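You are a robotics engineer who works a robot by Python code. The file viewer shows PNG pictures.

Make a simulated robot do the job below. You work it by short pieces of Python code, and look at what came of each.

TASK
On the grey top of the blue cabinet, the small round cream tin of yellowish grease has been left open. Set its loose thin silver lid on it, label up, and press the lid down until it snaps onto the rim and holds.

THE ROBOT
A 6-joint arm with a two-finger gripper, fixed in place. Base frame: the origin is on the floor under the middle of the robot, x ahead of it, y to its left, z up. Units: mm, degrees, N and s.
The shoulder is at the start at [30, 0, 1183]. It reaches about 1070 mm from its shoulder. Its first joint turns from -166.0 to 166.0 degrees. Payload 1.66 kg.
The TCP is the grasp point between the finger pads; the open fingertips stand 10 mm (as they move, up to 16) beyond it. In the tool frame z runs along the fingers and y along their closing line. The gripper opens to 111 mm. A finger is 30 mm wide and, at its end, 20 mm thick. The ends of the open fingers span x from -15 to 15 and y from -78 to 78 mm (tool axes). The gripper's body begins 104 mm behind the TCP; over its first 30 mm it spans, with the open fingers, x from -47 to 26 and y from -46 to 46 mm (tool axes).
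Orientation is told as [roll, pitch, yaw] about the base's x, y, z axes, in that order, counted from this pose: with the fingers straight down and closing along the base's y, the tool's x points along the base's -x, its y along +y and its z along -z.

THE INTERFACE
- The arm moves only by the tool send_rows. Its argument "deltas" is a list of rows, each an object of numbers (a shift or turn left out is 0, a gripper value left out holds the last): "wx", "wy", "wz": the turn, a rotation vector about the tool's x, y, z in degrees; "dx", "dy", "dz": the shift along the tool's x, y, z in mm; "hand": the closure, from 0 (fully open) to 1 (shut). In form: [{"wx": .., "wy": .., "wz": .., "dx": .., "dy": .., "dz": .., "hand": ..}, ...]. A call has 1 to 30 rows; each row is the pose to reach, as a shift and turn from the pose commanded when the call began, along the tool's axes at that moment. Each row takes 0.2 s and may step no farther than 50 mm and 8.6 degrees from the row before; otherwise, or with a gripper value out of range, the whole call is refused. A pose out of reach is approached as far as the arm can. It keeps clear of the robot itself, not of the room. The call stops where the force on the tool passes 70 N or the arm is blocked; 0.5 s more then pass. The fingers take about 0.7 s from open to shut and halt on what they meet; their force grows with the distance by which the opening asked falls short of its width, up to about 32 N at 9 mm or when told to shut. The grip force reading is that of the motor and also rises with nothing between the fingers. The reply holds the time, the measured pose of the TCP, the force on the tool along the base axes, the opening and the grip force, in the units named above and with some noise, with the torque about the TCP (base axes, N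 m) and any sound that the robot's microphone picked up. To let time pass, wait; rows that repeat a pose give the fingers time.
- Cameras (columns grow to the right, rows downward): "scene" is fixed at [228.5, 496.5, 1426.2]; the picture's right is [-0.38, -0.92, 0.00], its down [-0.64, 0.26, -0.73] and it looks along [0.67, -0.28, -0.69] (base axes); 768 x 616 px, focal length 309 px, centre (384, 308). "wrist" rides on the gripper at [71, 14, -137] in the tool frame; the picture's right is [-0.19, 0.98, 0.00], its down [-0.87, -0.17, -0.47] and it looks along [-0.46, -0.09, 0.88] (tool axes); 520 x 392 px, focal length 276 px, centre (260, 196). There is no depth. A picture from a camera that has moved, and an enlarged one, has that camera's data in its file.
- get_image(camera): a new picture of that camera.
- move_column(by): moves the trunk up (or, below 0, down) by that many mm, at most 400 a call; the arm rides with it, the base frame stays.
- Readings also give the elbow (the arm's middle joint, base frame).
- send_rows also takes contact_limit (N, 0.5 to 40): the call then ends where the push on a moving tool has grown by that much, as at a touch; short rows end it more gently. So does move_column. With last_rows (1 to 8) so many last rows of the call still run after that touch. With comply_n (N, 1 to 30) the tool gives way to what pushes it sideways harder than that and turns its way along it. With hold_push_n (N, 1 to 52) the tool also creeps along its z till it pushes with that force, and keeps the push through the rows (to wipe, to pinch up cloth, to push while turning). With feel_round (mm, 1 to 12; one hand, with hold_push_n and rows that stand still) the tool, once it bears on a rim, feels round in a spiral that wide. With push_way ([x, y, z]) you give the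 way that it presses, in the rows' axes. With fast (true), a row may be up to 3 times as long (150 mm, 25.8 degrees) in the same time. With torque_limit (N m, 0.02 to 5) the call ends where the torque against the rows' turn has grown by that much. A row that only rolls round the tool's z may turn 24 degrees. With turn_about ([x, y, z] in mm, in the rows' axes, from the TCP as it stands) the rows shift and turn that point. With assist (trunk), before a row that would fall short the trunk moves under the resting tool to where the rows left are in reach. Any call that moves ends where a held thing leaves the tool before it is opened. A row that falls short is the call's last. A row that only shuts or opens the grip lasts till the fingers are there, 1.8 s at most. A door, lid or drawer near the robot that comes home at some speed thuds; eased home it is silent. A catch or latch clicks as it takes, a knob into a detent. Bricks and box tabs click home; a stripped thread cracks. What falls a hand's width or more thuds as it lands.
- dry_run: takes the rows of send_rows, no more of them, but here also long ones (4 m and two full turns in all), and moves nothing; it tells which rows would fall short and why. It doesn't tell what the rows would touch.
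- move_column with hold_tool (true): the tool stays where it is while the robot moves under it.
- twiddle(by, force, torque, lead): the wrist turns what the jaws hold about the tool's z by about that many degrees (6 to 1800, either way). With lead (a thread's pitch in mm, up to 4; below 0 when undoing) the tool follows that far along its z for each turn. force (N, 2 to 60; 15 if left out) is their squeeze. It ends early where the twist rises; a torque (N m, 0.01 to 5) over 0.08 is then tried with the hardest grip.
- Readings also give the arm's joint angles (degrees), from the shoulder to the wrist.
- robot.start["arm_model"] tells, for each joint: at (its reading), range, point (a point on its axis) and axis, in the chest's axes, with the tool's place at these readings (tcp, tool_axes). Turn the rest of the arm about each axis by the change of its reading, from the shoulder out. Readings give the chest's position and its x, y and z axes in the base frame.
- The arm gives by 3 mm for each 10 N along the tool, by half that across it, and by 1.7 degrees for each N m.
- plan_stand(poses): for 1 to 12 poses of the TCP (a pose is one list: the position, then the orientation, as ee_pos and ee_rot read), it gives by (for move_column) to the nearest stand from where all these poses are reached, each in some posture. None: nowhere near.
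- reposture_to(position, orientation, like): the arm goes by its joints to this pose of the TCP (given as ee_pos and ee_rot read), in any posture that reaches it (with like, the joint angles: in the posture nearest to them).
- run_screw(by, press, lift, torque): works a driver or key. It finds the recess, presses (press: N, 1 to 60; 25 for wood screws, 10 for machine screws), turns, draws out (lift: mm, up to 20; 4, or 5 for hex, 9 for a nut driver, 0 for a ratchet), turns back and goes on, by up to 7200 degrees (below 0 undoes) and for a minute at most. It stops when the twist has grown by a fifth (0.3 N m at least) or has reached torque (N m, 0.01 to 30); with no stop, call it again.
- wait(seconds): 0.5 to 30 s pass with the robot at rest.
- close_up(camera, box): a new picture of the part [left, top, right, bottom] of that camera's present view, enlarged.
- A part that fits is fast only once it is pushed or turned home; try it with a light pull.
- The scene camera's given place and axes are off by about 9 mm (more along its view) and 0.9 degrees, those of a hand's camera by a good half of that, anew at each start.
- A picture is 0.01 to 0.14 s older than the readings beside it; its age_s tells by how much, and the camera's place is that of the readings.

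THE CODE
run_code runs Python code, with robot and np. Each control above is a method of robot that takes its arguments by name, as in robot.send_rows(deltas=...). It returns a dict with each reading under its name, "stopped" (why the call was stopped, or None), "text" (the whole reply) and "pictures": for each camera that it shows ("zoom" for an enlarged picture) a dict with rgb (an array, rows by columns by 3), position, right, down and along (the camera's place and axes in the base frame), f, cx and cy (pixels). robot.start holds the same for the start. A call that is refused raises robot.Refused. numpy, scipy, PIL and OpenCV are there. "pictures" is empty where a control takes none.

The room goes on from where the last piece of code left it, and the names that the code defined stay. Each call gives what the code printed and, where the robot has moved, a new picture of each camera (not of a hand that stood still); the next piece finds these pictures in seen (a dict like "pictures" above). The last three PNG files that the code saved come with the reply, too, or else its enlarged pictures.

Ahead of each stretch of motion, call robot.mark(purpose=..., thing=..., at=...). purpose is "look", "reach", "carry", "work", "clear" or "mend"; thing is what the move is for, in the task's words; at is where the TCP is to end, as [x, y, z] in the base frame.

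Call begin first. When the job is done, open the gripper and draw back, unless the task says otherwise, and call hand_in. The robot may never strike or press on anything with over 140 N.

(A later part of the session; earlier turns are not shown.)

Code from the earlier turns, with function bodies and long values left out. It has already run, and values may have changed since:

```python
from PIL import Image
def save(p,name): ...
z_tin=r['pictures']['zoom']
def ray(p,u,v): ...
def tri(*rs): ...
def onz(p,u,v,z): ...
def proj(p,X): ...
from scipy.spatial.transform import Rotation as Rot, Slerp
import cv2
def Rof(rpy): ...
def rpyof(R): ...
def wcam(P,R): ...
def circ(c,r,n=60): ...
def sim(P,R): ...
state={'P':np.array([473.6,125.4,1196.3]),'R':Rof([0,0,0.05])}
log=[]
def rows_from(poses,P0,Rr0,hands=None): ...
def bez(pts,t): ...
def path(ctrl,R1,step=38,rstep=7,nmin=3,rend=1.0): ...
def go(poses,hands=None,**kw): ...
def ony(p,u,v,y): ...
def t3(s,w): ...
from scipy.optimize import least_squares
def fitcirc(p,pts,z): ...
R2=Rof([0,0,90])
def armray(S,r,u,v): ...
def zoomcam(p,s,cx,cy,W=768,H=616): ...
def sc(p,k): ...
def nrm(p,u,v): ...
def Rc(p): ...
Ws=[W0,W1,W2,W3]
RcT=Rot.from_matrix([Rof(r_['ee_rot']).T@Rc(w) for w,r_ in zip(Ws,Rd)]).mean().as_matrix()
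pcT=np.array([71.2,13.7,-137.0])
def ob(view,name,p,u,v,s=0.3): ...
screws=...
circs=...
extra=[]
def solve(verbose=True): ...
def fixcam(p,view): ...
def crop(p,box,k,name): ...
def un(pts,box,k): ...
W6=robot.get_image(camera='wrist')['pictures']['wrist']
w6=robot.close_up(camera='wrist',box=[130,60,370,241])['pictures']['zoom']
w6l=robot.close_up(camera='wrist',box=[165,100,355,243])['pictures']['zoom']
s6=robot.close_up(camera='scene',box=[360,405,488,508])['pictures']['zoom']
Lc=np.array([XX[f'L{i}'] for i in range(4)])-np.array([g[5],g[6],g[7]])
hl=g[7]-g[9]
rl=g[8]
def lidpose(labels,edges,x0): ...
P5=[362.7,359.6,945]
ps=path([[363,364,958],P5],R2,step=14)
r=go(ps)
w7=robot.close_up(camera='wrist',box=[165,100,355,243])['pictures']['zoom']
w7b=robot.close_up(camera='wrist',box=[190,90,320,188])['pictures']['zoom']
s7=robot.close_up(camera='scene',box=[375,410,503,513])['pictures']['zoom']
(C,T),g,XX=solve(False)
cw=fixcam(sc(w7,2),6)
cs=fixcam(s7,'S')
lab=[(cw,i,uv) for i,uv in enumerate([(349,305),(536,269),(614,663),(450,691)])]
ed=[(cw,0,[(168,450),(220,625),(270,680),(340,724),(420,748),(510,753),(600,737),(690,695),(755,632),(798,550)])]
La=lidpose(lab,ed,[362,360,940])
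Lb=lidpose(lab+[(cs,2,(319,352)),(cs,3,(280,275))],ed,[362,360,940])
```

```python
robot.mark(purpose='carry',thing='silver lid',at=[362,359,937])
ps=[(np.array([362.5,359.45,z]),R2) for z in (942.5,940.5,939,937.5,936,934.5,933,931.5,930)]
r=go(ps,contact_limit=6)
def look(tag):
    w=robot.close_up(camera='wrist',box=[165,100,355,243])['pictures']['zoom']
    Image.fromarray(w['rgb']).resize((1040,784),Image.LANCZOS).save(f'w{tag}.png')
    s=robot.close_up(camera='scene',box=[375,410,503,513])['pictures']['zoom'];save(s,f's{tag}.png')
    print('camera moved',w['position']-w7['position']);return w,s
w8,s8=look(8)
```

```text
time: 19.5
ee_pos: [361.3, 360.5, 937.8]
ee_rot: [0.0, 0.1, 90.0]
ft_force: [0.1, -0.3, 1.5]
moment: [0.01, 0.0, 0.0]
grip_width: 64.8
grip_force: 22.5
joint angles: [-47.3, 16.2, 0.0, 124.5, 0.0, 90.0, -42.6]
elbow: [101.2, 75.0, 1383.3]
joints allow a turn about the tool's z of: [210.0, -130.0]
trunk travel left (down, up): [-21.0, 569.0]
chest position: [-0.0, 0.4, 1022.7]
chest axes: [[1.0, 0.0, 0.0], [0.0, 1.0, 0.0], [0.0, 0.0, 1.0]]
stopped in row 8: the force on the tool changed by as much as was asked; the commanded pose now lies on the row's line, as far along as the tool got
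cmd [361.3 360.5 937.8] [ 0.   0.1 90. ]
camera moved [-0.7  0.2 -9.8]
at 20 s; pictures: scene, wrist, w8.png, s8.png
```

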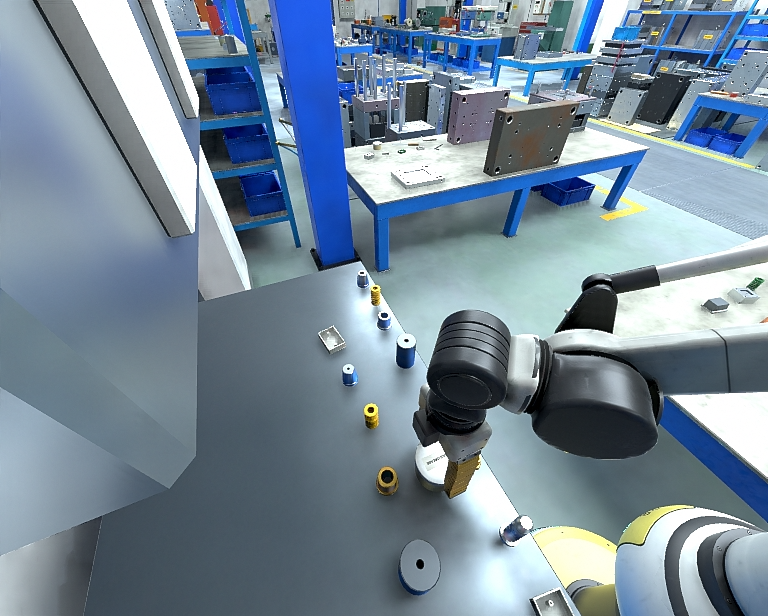

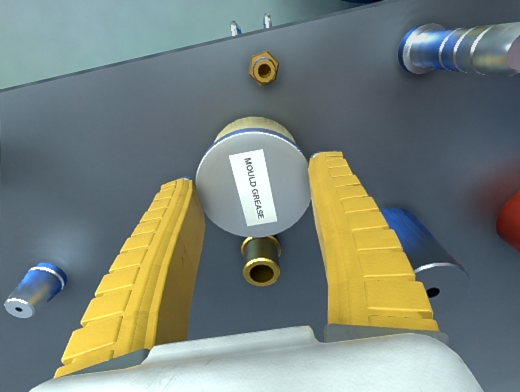

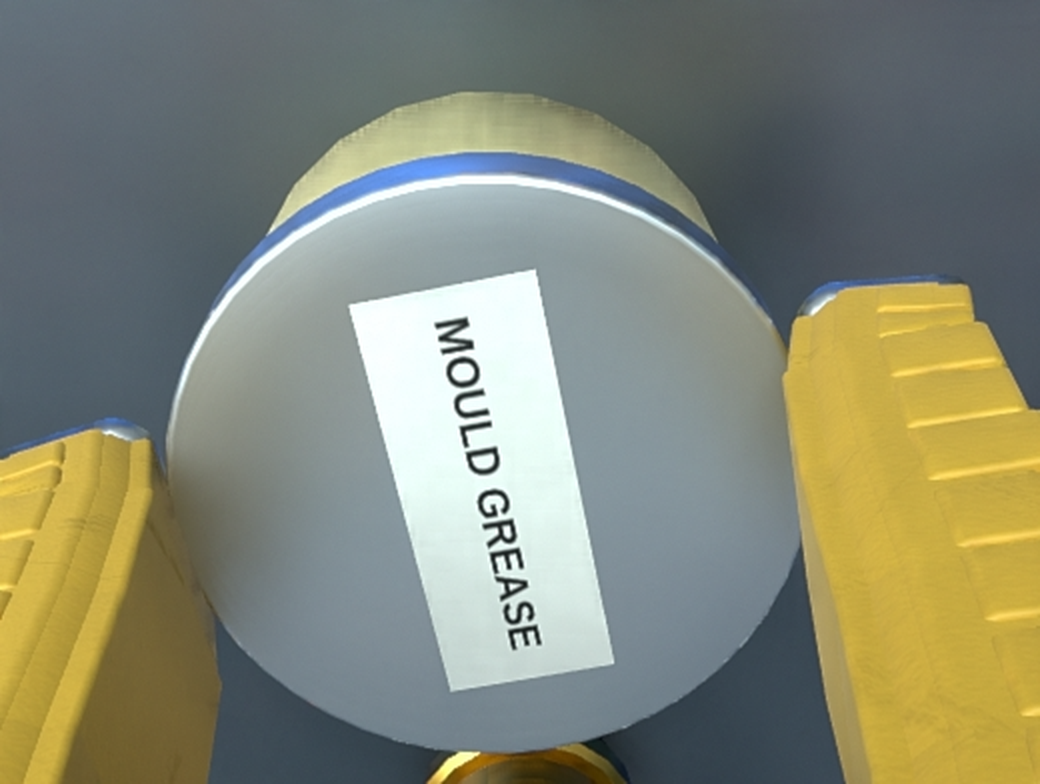

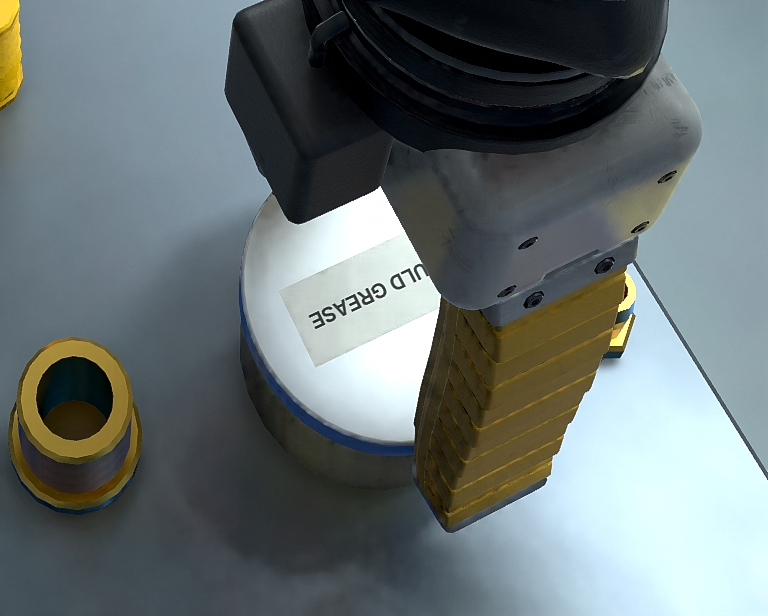

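```python
robot.mark(purpose='work',thing='silver lid',at=[362,359,934])
r=robot.send_rows(deltas=[{'hand':0.56}]*8,hold_push_n=35);print(r['text']);log.append(r)
w9,s9=look(9)
```

```text
time: 22.2
ee_pos: [362.0, 359.5, 919.3]
ee_rot: [-0.2, 0.1, 89.9]
ft_force: [3.3, 2.0, 10.6]
mean force: [2.11, 3.04, 23.31]
moment: [-0.04, -0.03, 0.04]
grip_width: 76.1
grip_force: 27.5
joint angles: [-47.5, 17.9, 0.0, 127.5, -0.3, 89.9, -42.4]
elbow: [108.9, 84.8, 1379.8]
joints allow a turn about the tool's z of: [210.0, -130.0]
trunk travel left (down, up): [-21.0, 569.0]
chest position: [-0.2, 0.3, 1022.6]
chest axes: [[1.0, 0.0, 0.0002], [0.0, 1.0, 0.0002], [-0.0002, -0.0002, 1.0]]
heard: snap
camera moved [ -1.6   0.  -27.4]
at 22 s; pictures: scene, wrist, w9.png, s9.png
```

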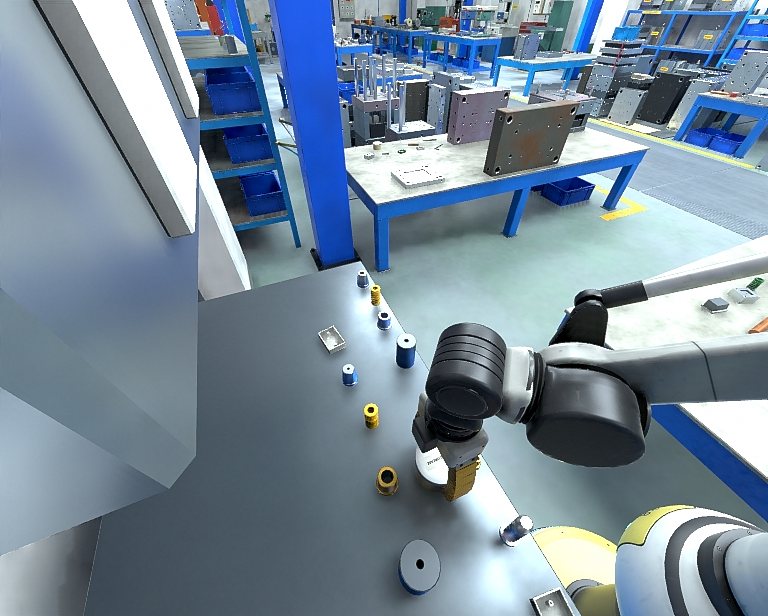

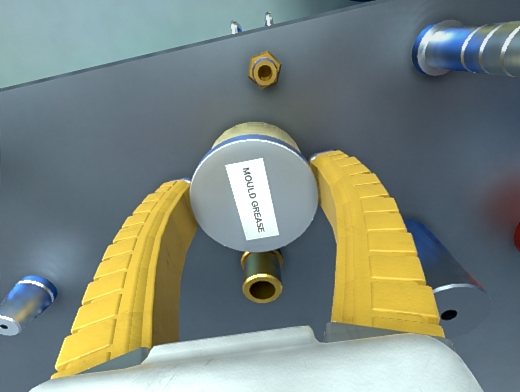

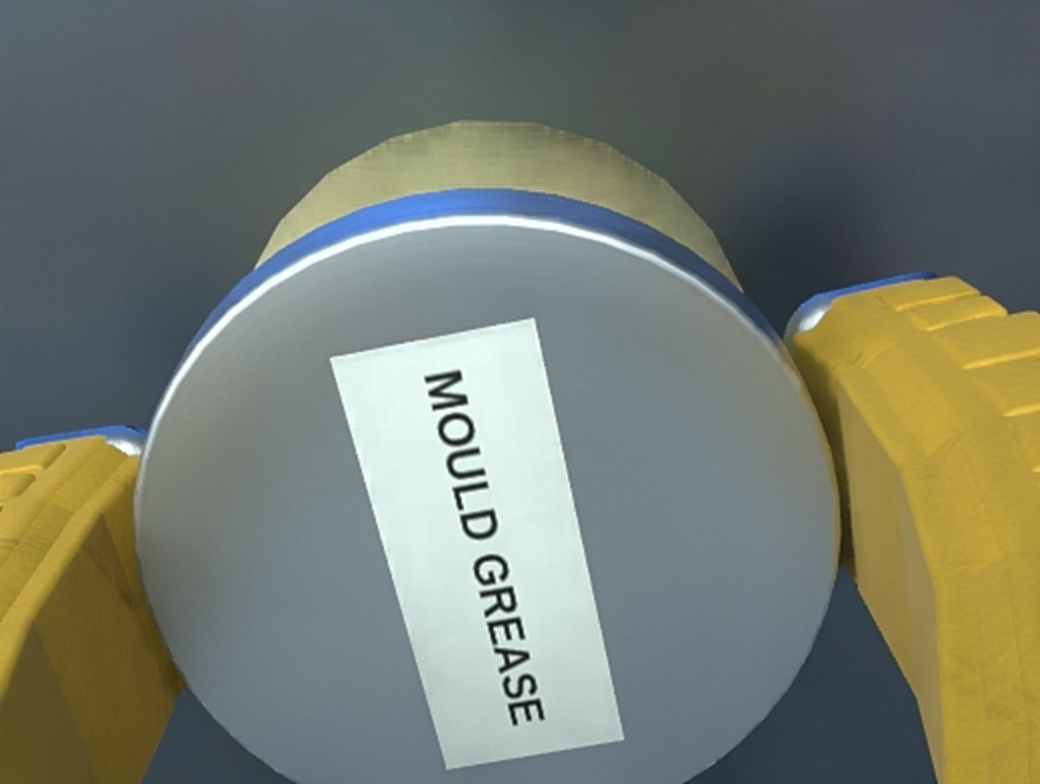

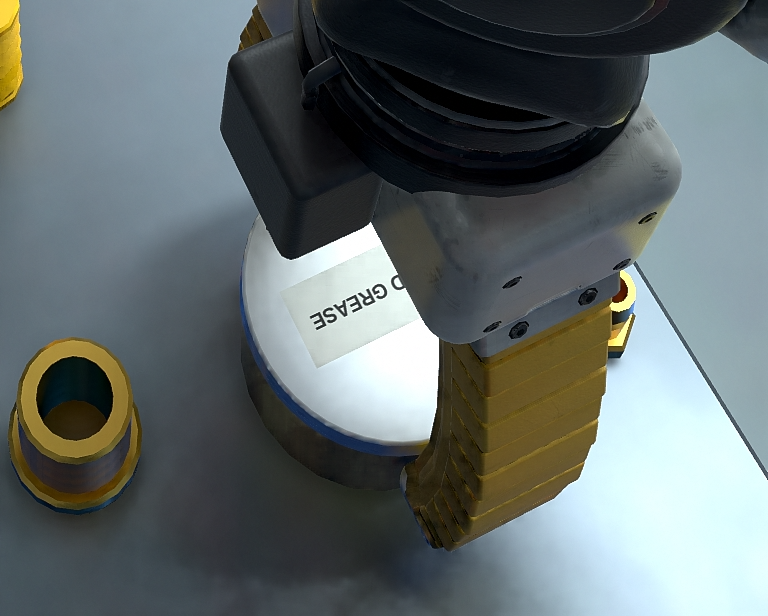

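```python
Ws.append(w8)
screws.append((7,s8,[(528,243),(668,177),(506,291),(641,228),(533,299),(604,265)],.3))
circs.append((7,'tinB',sc(w8,2),[(294,186),(337,141),(395,108),(461,92),(530,94),(595,113),(652,148),(695,196)],.3))
(C,T),g,XX=solve(False);print(g.round(2))
cw=fixcam(sc(w8,2),7);cs=fixcam(s8,'S')
lab=[(cw,i,uv) for i,uv in enumerate([(348,305),(536,269),(614,663),(450,691)])]
L8=lidpose(lab+[(cs,2,(316,366)),(cs,3,(279,290))],[],[362,360,930])
def wfix(p):
    R=Rc(p);Rt=R@RcT.T;Pt=p['position']-Rt@pcT;q=dict(p);q['position']=Pt+Rt@C['T'][0];q['right'],q['down'],q['along']=(Rt@C['T'][1]).T;return q,Pt
cw,Pt=wfix(sc(w9,2));cs=fixcam(s9,'S');print(Pt,T[7][0])
lab=[(cw,i,uv) for i,uv in enumerate([(330,358),(535,318),(624,739),(446,769)])]
L9=lidpose(lab,[],[362,360,930]);L9=lidpose(lab+[(cs,2,(318,367)),(cs,3,(281,292))],[],[362,360,930])
print('tin base',fitcirc(cw,[(281,222),(326,173),(388,139),(459,121),(535,123),(607,143),(668,181),(713,233)],880))
a=np.hstack([s8['rgb'][200:520,220:460],s9['rgb'][200:520,220:460]]);Image.fromarray(a).resize((1440,960),Image.BICUBIC).save('cmp.png')
```

```text
[361.96 359.48 924.82  34.01  34.09 419.72 649.99 888.36  36.35 879.87]
lid [361.7  359.31 929.58  -0.87  -0.48  -0.15] sd [0.05 0.12 0.28 0.31 0.57 0.1 ] rms 0.4
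[361.03592333 358.53440741 919.73505335] [361.33670009 358.73364176 937.20460988]
lid [361.44 358.95 927.42  -0.22  -0.4    0.3 ] sd [0.08 0.25 0.49 0.41 0.51 0.1 ] rms 0.27
lid [361.4  358.72 927.87  -0.52  -0.35   0.24] sd [0.05 0.13 0.26 0.28 0.5  0.1 ] rms 0.89
tin base (array([361.18832467, 358.8220023 ,  33.87064213]), np.float64(0.08280610629263929))
at 22 s; pictures: cmp.png
```

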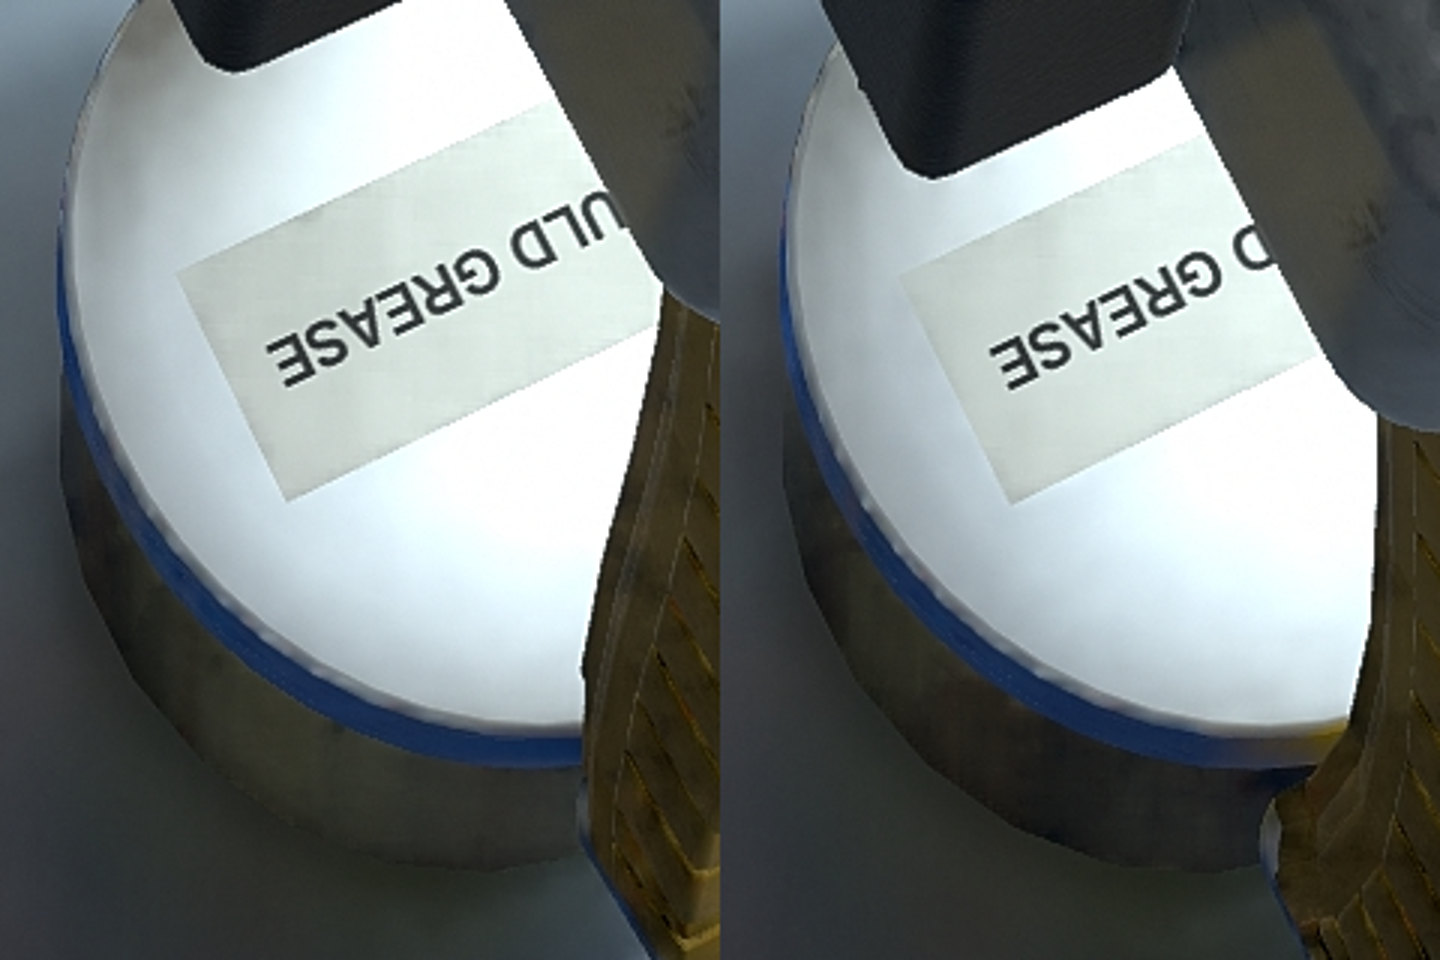

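```python
robot.mark(purpose='reach',thing='silver lid',at=[361,359,936])
r=robot.send_rows(deltas=[{'hand':0.22},{'hand':0.22},{'hand':0.22,'dz':-5},{'hand':0.22,'dz':-13},{'hand':0.22,'dz':-17}]);print(r['text']);log.append(r)
w10,s10=look(10);print(wfix(w10)[1])
```

```text
time: 24.8
ee_pos: [361.2, 359.7, 933.6]
ee_rot: [-0.2, 0.2, 89.9]
ft_force: [-0.3, 0.4, 0.7]
moment: [0.0, 0.04, -0.02]
grip_width: 86.8
grip_force: 0.8
joint angles: [-47.5, 16.6, 0.0, 125.3, -0.3, 89.9, -42.4]
elbow: [101.7, 85.2, 1384.2]
joints allow a turn about the tool's z of: [210.0, -130.0]
trunk travel left (down, up): [-21.0, 569.0]
chest position: [-0.1, 0.3, 1022.7]
chest axes: [[1.0, 0.0, 0.0001], [0.0, 1.0, 0.0001], [-0.0001, -0.0001, 1.0]]
camera moved [ -2.3   0.1 -15.2]
[360.26156492 358.31479593 931.76118606]
at 25 s; pictures: scene, wrist, w10.png, s10.png
```

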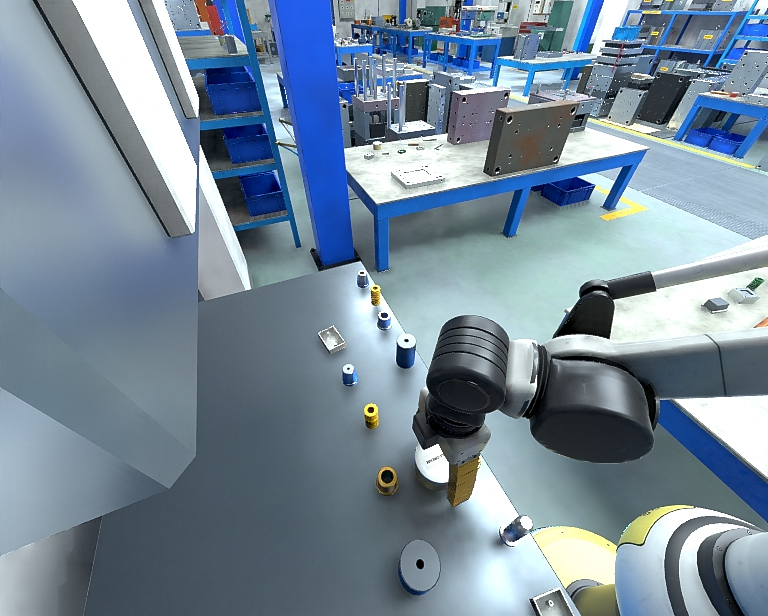

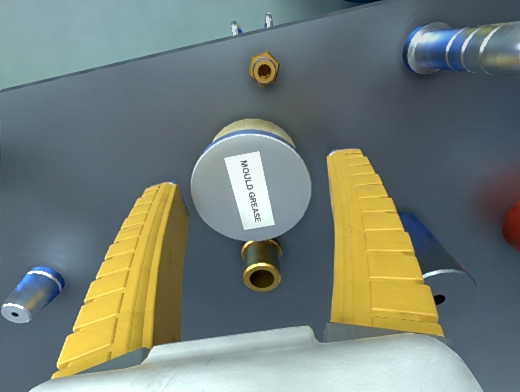

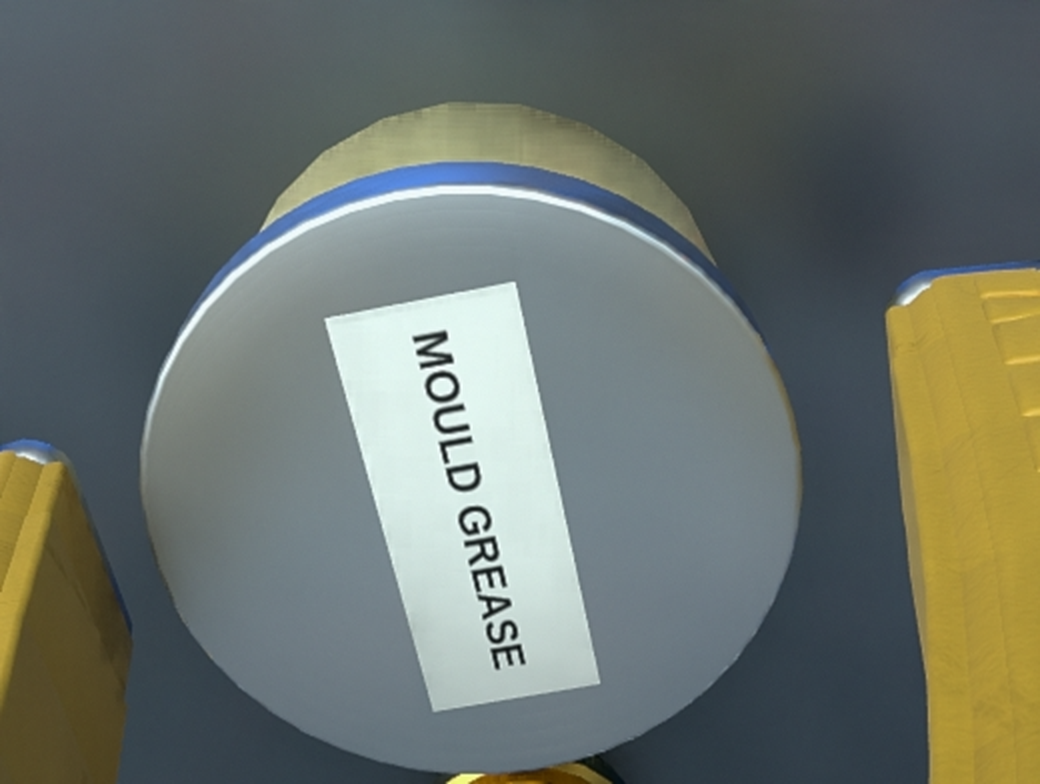

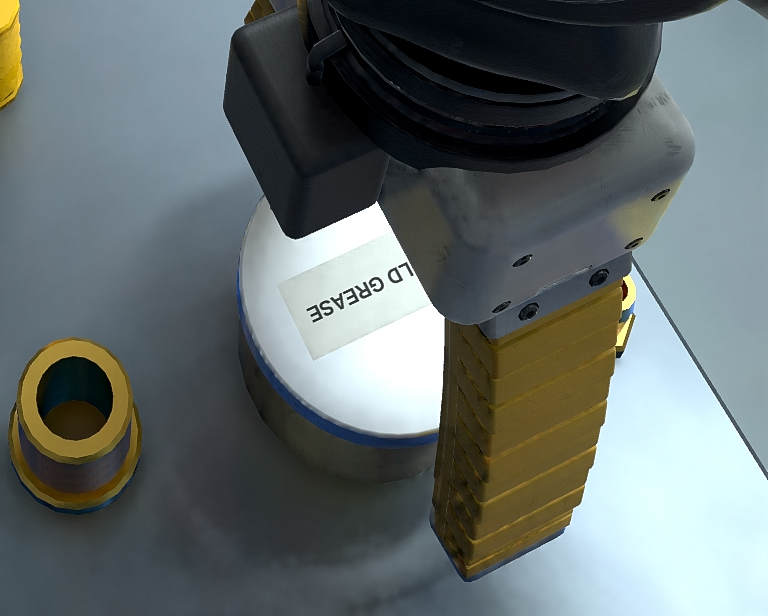

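```python
cw,Pt=wfix(sc(w10,2));cs=fixcam(s10,'S')
L10=lidpose([(cw,i,uv) for i,uv in enumerate([(324,319),(515,281),(600,683),(434,712)])]+[(cs,2,(314,361)),(cs,3,(276,285))],[],[362,360,930])
dy=float(np.clip(-(L10[0]-0.3-Pt[0]),-3.5,0));print(dy)
robot.mark(purpose='work',thing='silver lid',at=[363,359,942])
rows=[{'dy':dy,'dz':-3,'hand':0.3},{'dy':dy,'dz':-3,'hand':0.43},{'dy':dy,'dz':-3,'hand':0.43},{'dy':dy,'dz':-5},{'dy':dy,'dz':-7},{'dy':dy,'dz':-9},{'dy':dy,'dz':-9},{'dy':dy,'dz':-9},{'dy':dy,'dz':-9}]
r=robot.send_rows(deltas=rows);print(r['text']);log.append(r)
w11,s11=look(11);print(wfix(w11)[1])
a=np.hstack([s10['rgb'][200:520,220:460],s11['rgb'][200:520,220:460]]);Image.fromarray(a).resize((1440,960),Image.BICUBIC).save('cmp.png')
```

```text
lid [362.75 358.9  927.4    0.2   -0.82   0.11] sd [0.06 0.17 0.37 0.37 0.6  0.12] rms 1.61
-2.1868260936805655
time: 27.0
ee_pos: [363.4, 359.4, 940.0]
ee_rot: [0.2, 0.0, 90.0]
ft_force: [-1.1, -0.6, -3.0]
mean force: [0.27, -0.29, -2.25]
moment: [-0.02, 0.01, 0.01]
grip_width: 67.0
grip_force: 10.7
joint angles: [-47.0, 16.2, 0.0, 123.9, 0.1, 90.1, -42.9]
elbow: [100.1, 77.6, 1383.2]
joints allow a turn about the tool's z of: [210.0, -130.0]
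trunk travel left (down, up): [-21.0, 569.0]
chest position: [0.1, 0.4, 1022.7]
chest axes: [[1.0, 0.0, -0.0001], [0.0, 1.0, 0.0], [0.0001, 0.0, 1.0]]
camera moved [ 2.3  0.3 -6.5]
[364.0936365  358.84362757 940.5542495 ]
at 27 s; pictures: scene, wrist, w11.png, s11.png, cmp.png
```

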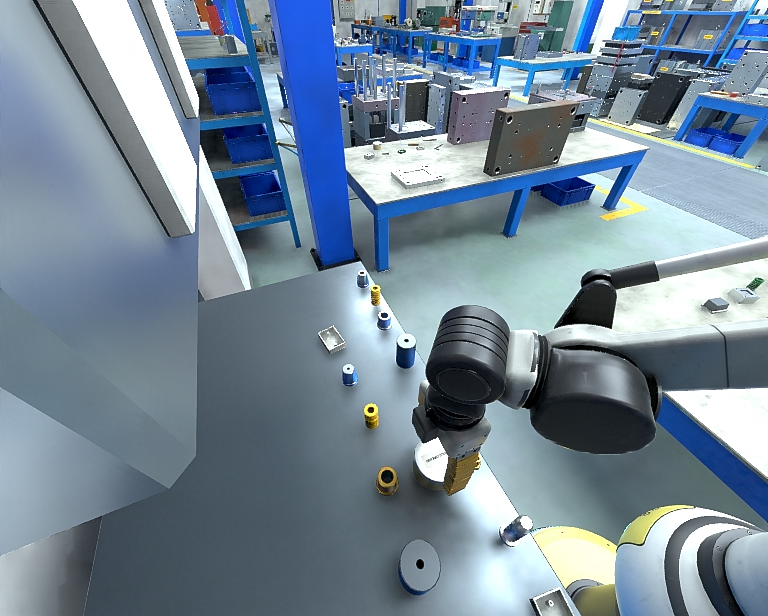

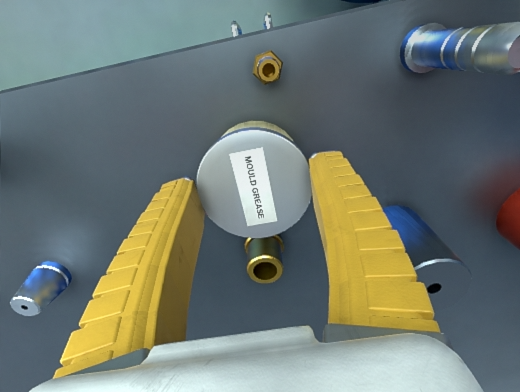

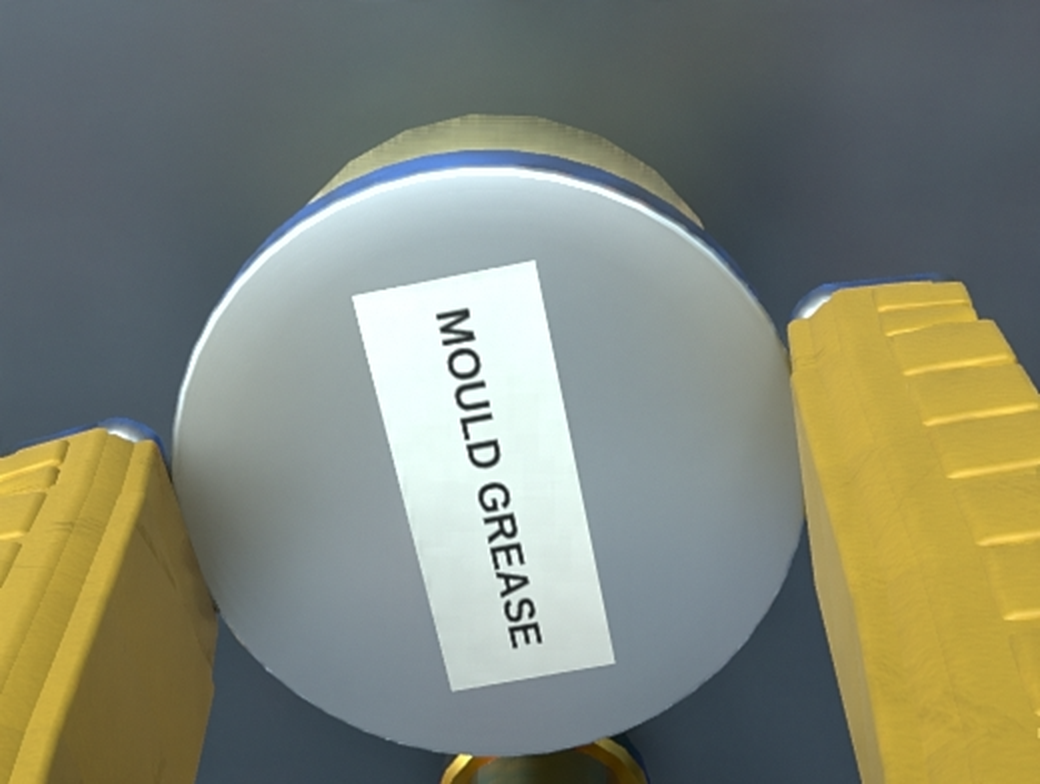

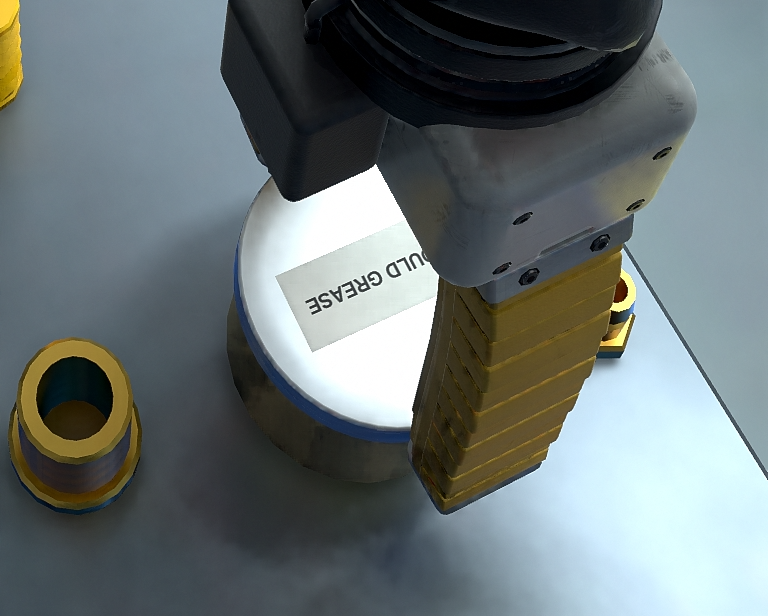

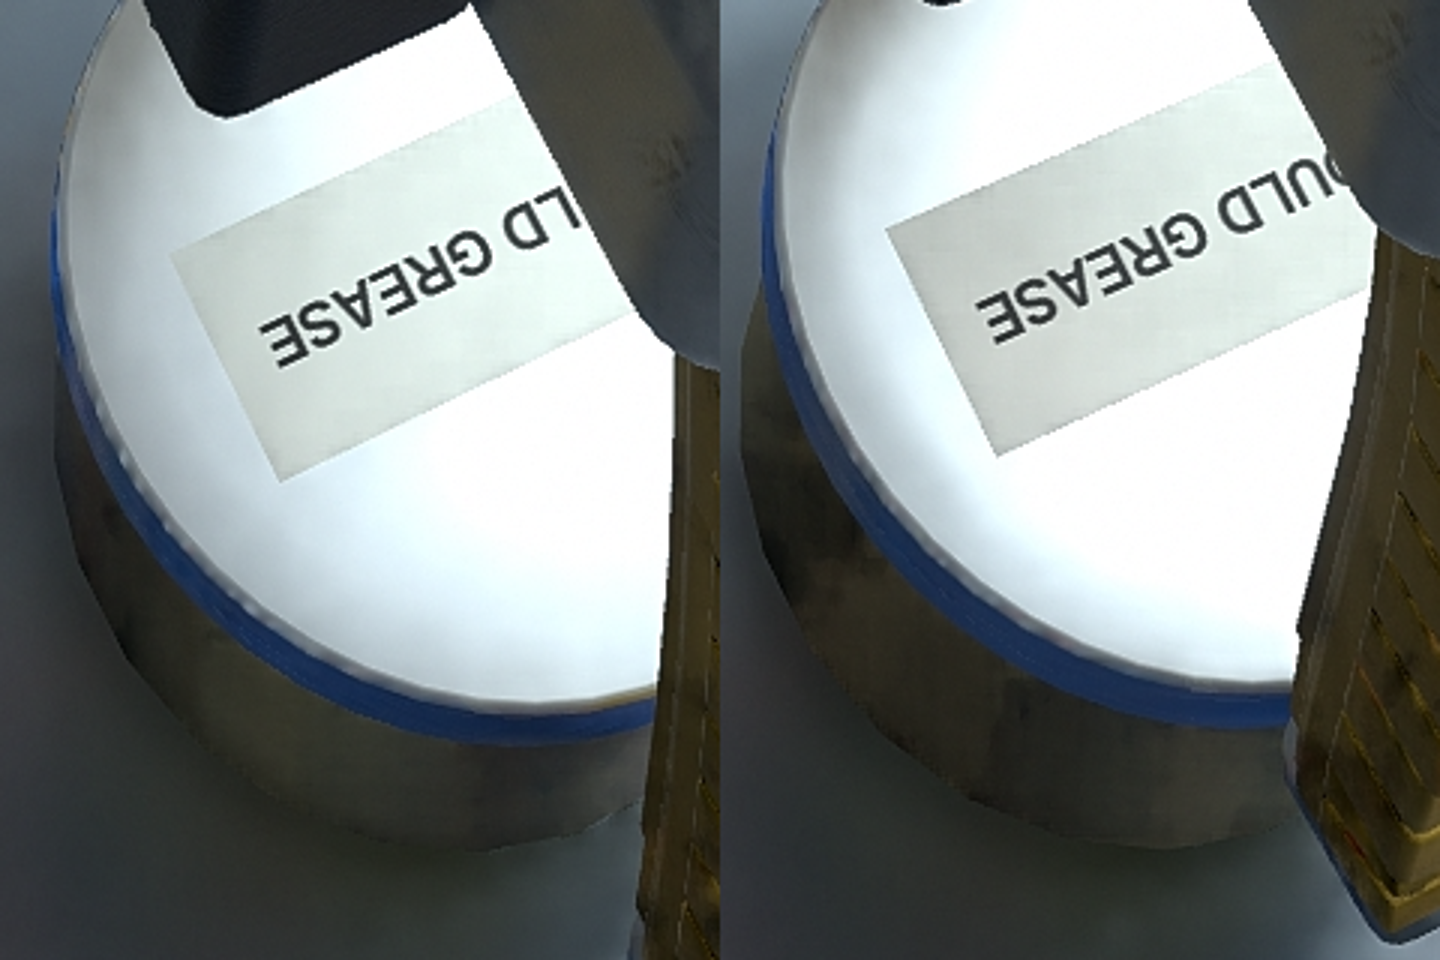

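```python
cw,Pt=wfix(sc(w11,2));cs=fixcam(s11,'S')
L11=lidpose([(cw,i,uv) for i,uv in enumerate([(352,296),(536,260),(615,663),(452,691)])]+[(cs,2,(312.3,352)),(cs,3,(275.3,276.3))],[],[362,360,930])
RL=Rot.from_rotvec(L11[3:],degrees=True).as_matrix();B=L11[:3]+circ([0,0,-47.7],34.05)@RL.T;print('base z range',B[:,2].min(),B[:,2].max())
im=np.array(Image.fromarray(w11['rgb']).resize((1040,784),Image.LANCZOS));im2=s11['rgb'].copy()
for u,v in proj(cw,B): cv2.circle(im,(int(round(u)),int(round(v))),2,(255,0,0),-1)
for u,v in proj(cs,B): cv2.circle(im2,(int(round(u)),int(round(v))),1,(255,0,0),-1)
Image.fromarray(np.hstack([im[:616,200:800],im2[:,150:600]])).save('ov.png')
```

```text
lid [364.3  359.53 931.31   2.74  -0.16  -0.13] sd [0.06 0.14 0.32 0.4  0.65 0.12] rms 0.72
base z range 882.0351151450137 885.2945362022714
at 27 s; pictures: ov.png
```

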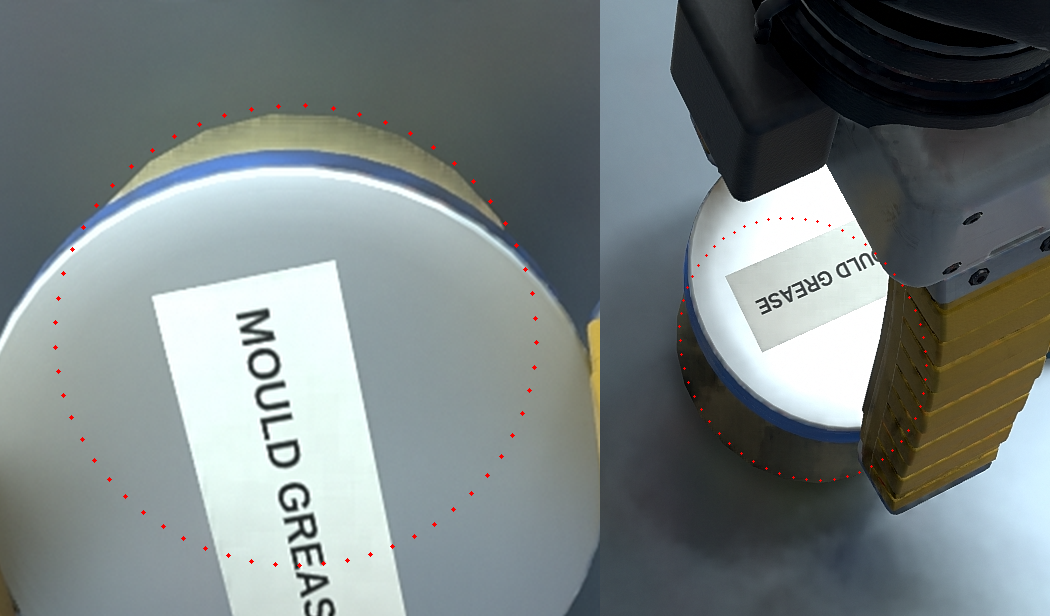

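```python
robot.mark(purpose='carry',thing='cream tin with its lid',at=[363,359,935])
r=robot.send_rows(deltas=[{'dz':2.5},{'dz':5},{'dz':6.5},{'dz':6.5},{'dz':6.5}]);print(r['text']);log.append(r)
fz=r.get('mean force',r['ft_force'])[2]
if fz>-1.0:
    robot.mark(purpose='clear',thing='silver lid',at=[385,285,1060])
    state['P']=np.array(r['ee_pos']);state['R']=R2;P=state['P'].copy()
    ps=[(P,R2),(P,R2)]+path([P+[0,0,95],[385,285,1060]],R2,step=32)
    r=go(ps,hands=[0.2,0.2]+[0.0]*(len(ps)-2))
w12=robot.close_up(camera='wrist',box=[205,125,365,245])['pictures']['zoom']
Image.fromarray(w12['rgb']).resize((1040,784),Image.LANCZOS).save('w12.png')
s12=robot.close_up(camera='scene',box=[390,415,500,505])['pictures']['zoom'];save(s12,'s12.png')
```

```text
time: 28.1
ee_pos: [364.0, 359.4, 936.2]
ee_rot: [0.1, -0.1, 90.0]
ft_force: [0.3, 1.3, 7.9]
mean force: [0.78, 0.41, 7.51]
moment: [0.05, 0.0, 0.0]
grip_width: 68.3
grip_force: 13.2
joint angles: [-47.0, 16.5, 0.0, 124.4, 0.1, 90.0, -42.9]
elbow: [100.9, 78.9, 1377.5]
joints allow a turn about the tool's z of: [210.0, -130.0]
trunk travel left (down, up): [-21.0, 569.0]
chest position: [-0.2, 0.2, 1022.7]
chest axes: [[1.0, 0.0, 0.0003], [0.0, 1.0, 0.0002], [-0.0003, -0.0002, 1.0]]
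time: 31.4
ee_pos: [385.6, 283.1, 1059.0]
ee_rot: [0.1, -0.1, 90.0]
ft_force: [-0.4, 0.2, 0.2]
moment: [0.02, 0.0, -0.03]
grip_width: 110.9
grip_force: 0.1
joint angles: [-38.6, 3.1, 0.0, 104.9, 0.1, 90.1, -51.3]
elbow: [46.0, 11.8, 1395.0]
joints allow a turn about the tool's z of: [220.0, -120.0]
trunk travel left (down, up): [-21.0, 569.0]
chest position: [-0.0, 0.4, 1022.7]
chest axes: [[1.0, 0.0, 0.0], [0.0, 1.0, 0.0], [0.0, 0.0, 1.0]]
cmd [ 385.  285. 1060.] [ 0.  0. 90.]
at 31 s; pictures: scene, wrist, w12.png, s12.png
```

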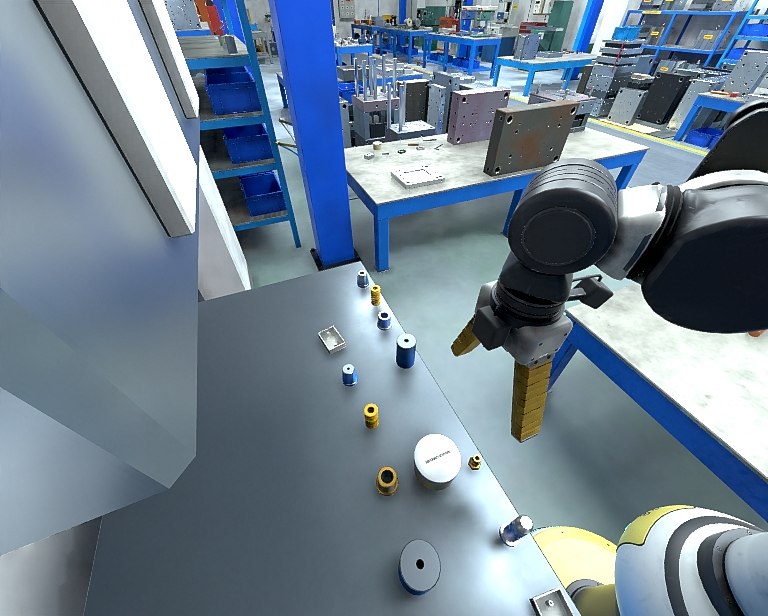

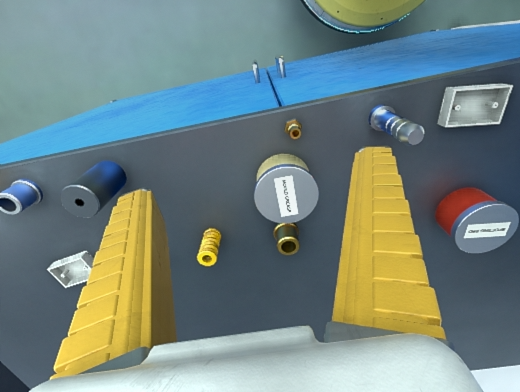

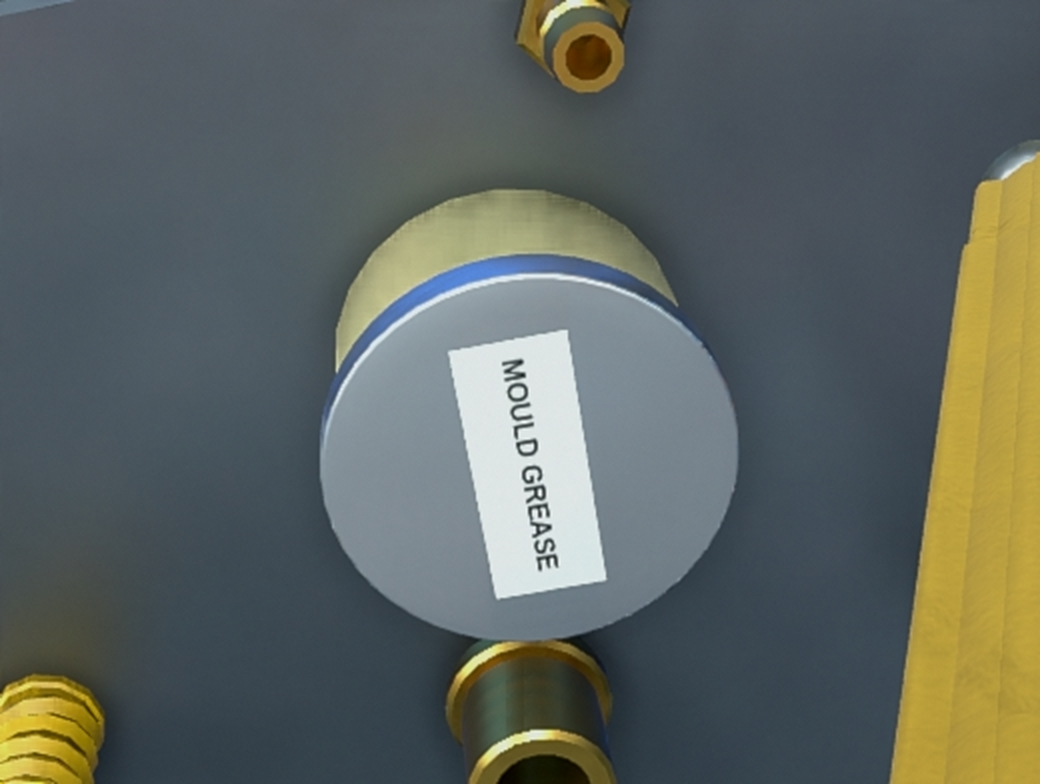

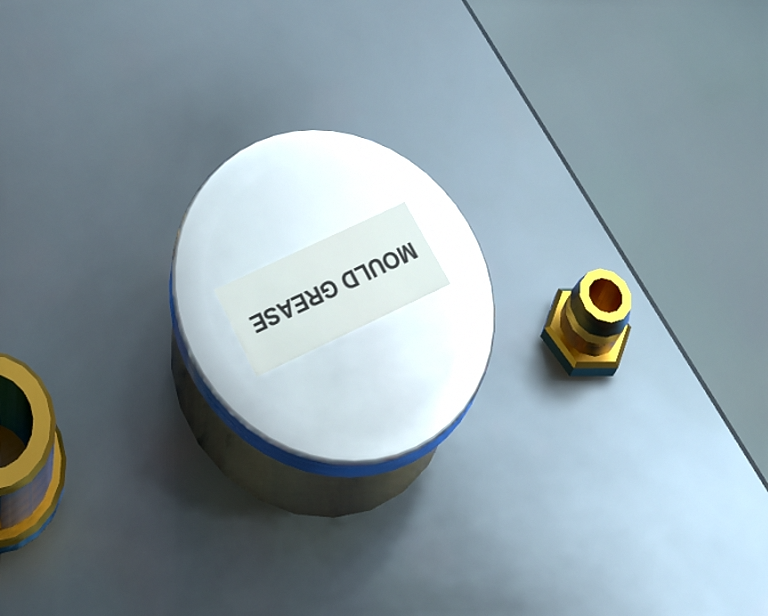

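```python
cw,Pt=wfix(sc(w12,2));cs=fixcam(s12,'S')
L12=lidpose([(cw,i,uv) for i,uv in enumerate([(448,351),(568,329),(607,580),(497,599)])]+[(cs,i,uv) for i,uv in enumerate([(405,202),(450,284),(259,375),(214,288)])],[],[362,360,930])
print('tin base wrist',fitcirc(cw,[(336,337),(346,293),(372,253),(409,221),(453,198),(500,189),(547,191),(590,206),(629,231),(659,266)],880))
print('tin base scene',fitcirc(cs,[(171,358),(179,402),(198,444),(229,479),(268,504),(311,516),(353,514),(393,499),(426,470)],880))
```

```text
lid [365.15 360.   927.26   0.41  -0.04  -0.05] sd [0.09 0.13 0.25 0.41 1.04 0.2 ] rms 1.76
tin base wrist (array([365.57899937, 359.66311244,  33.9054713 ]), np.float64(0.0964271994912373))
tin base scene (array([364.40704817, 360.14278158,  34.11652213]), np.float64(0.10188467040855581))
at 31 s; pictures: none, as the robot has not moved
```

Request:
hand_in()

```text
Handed in.
```

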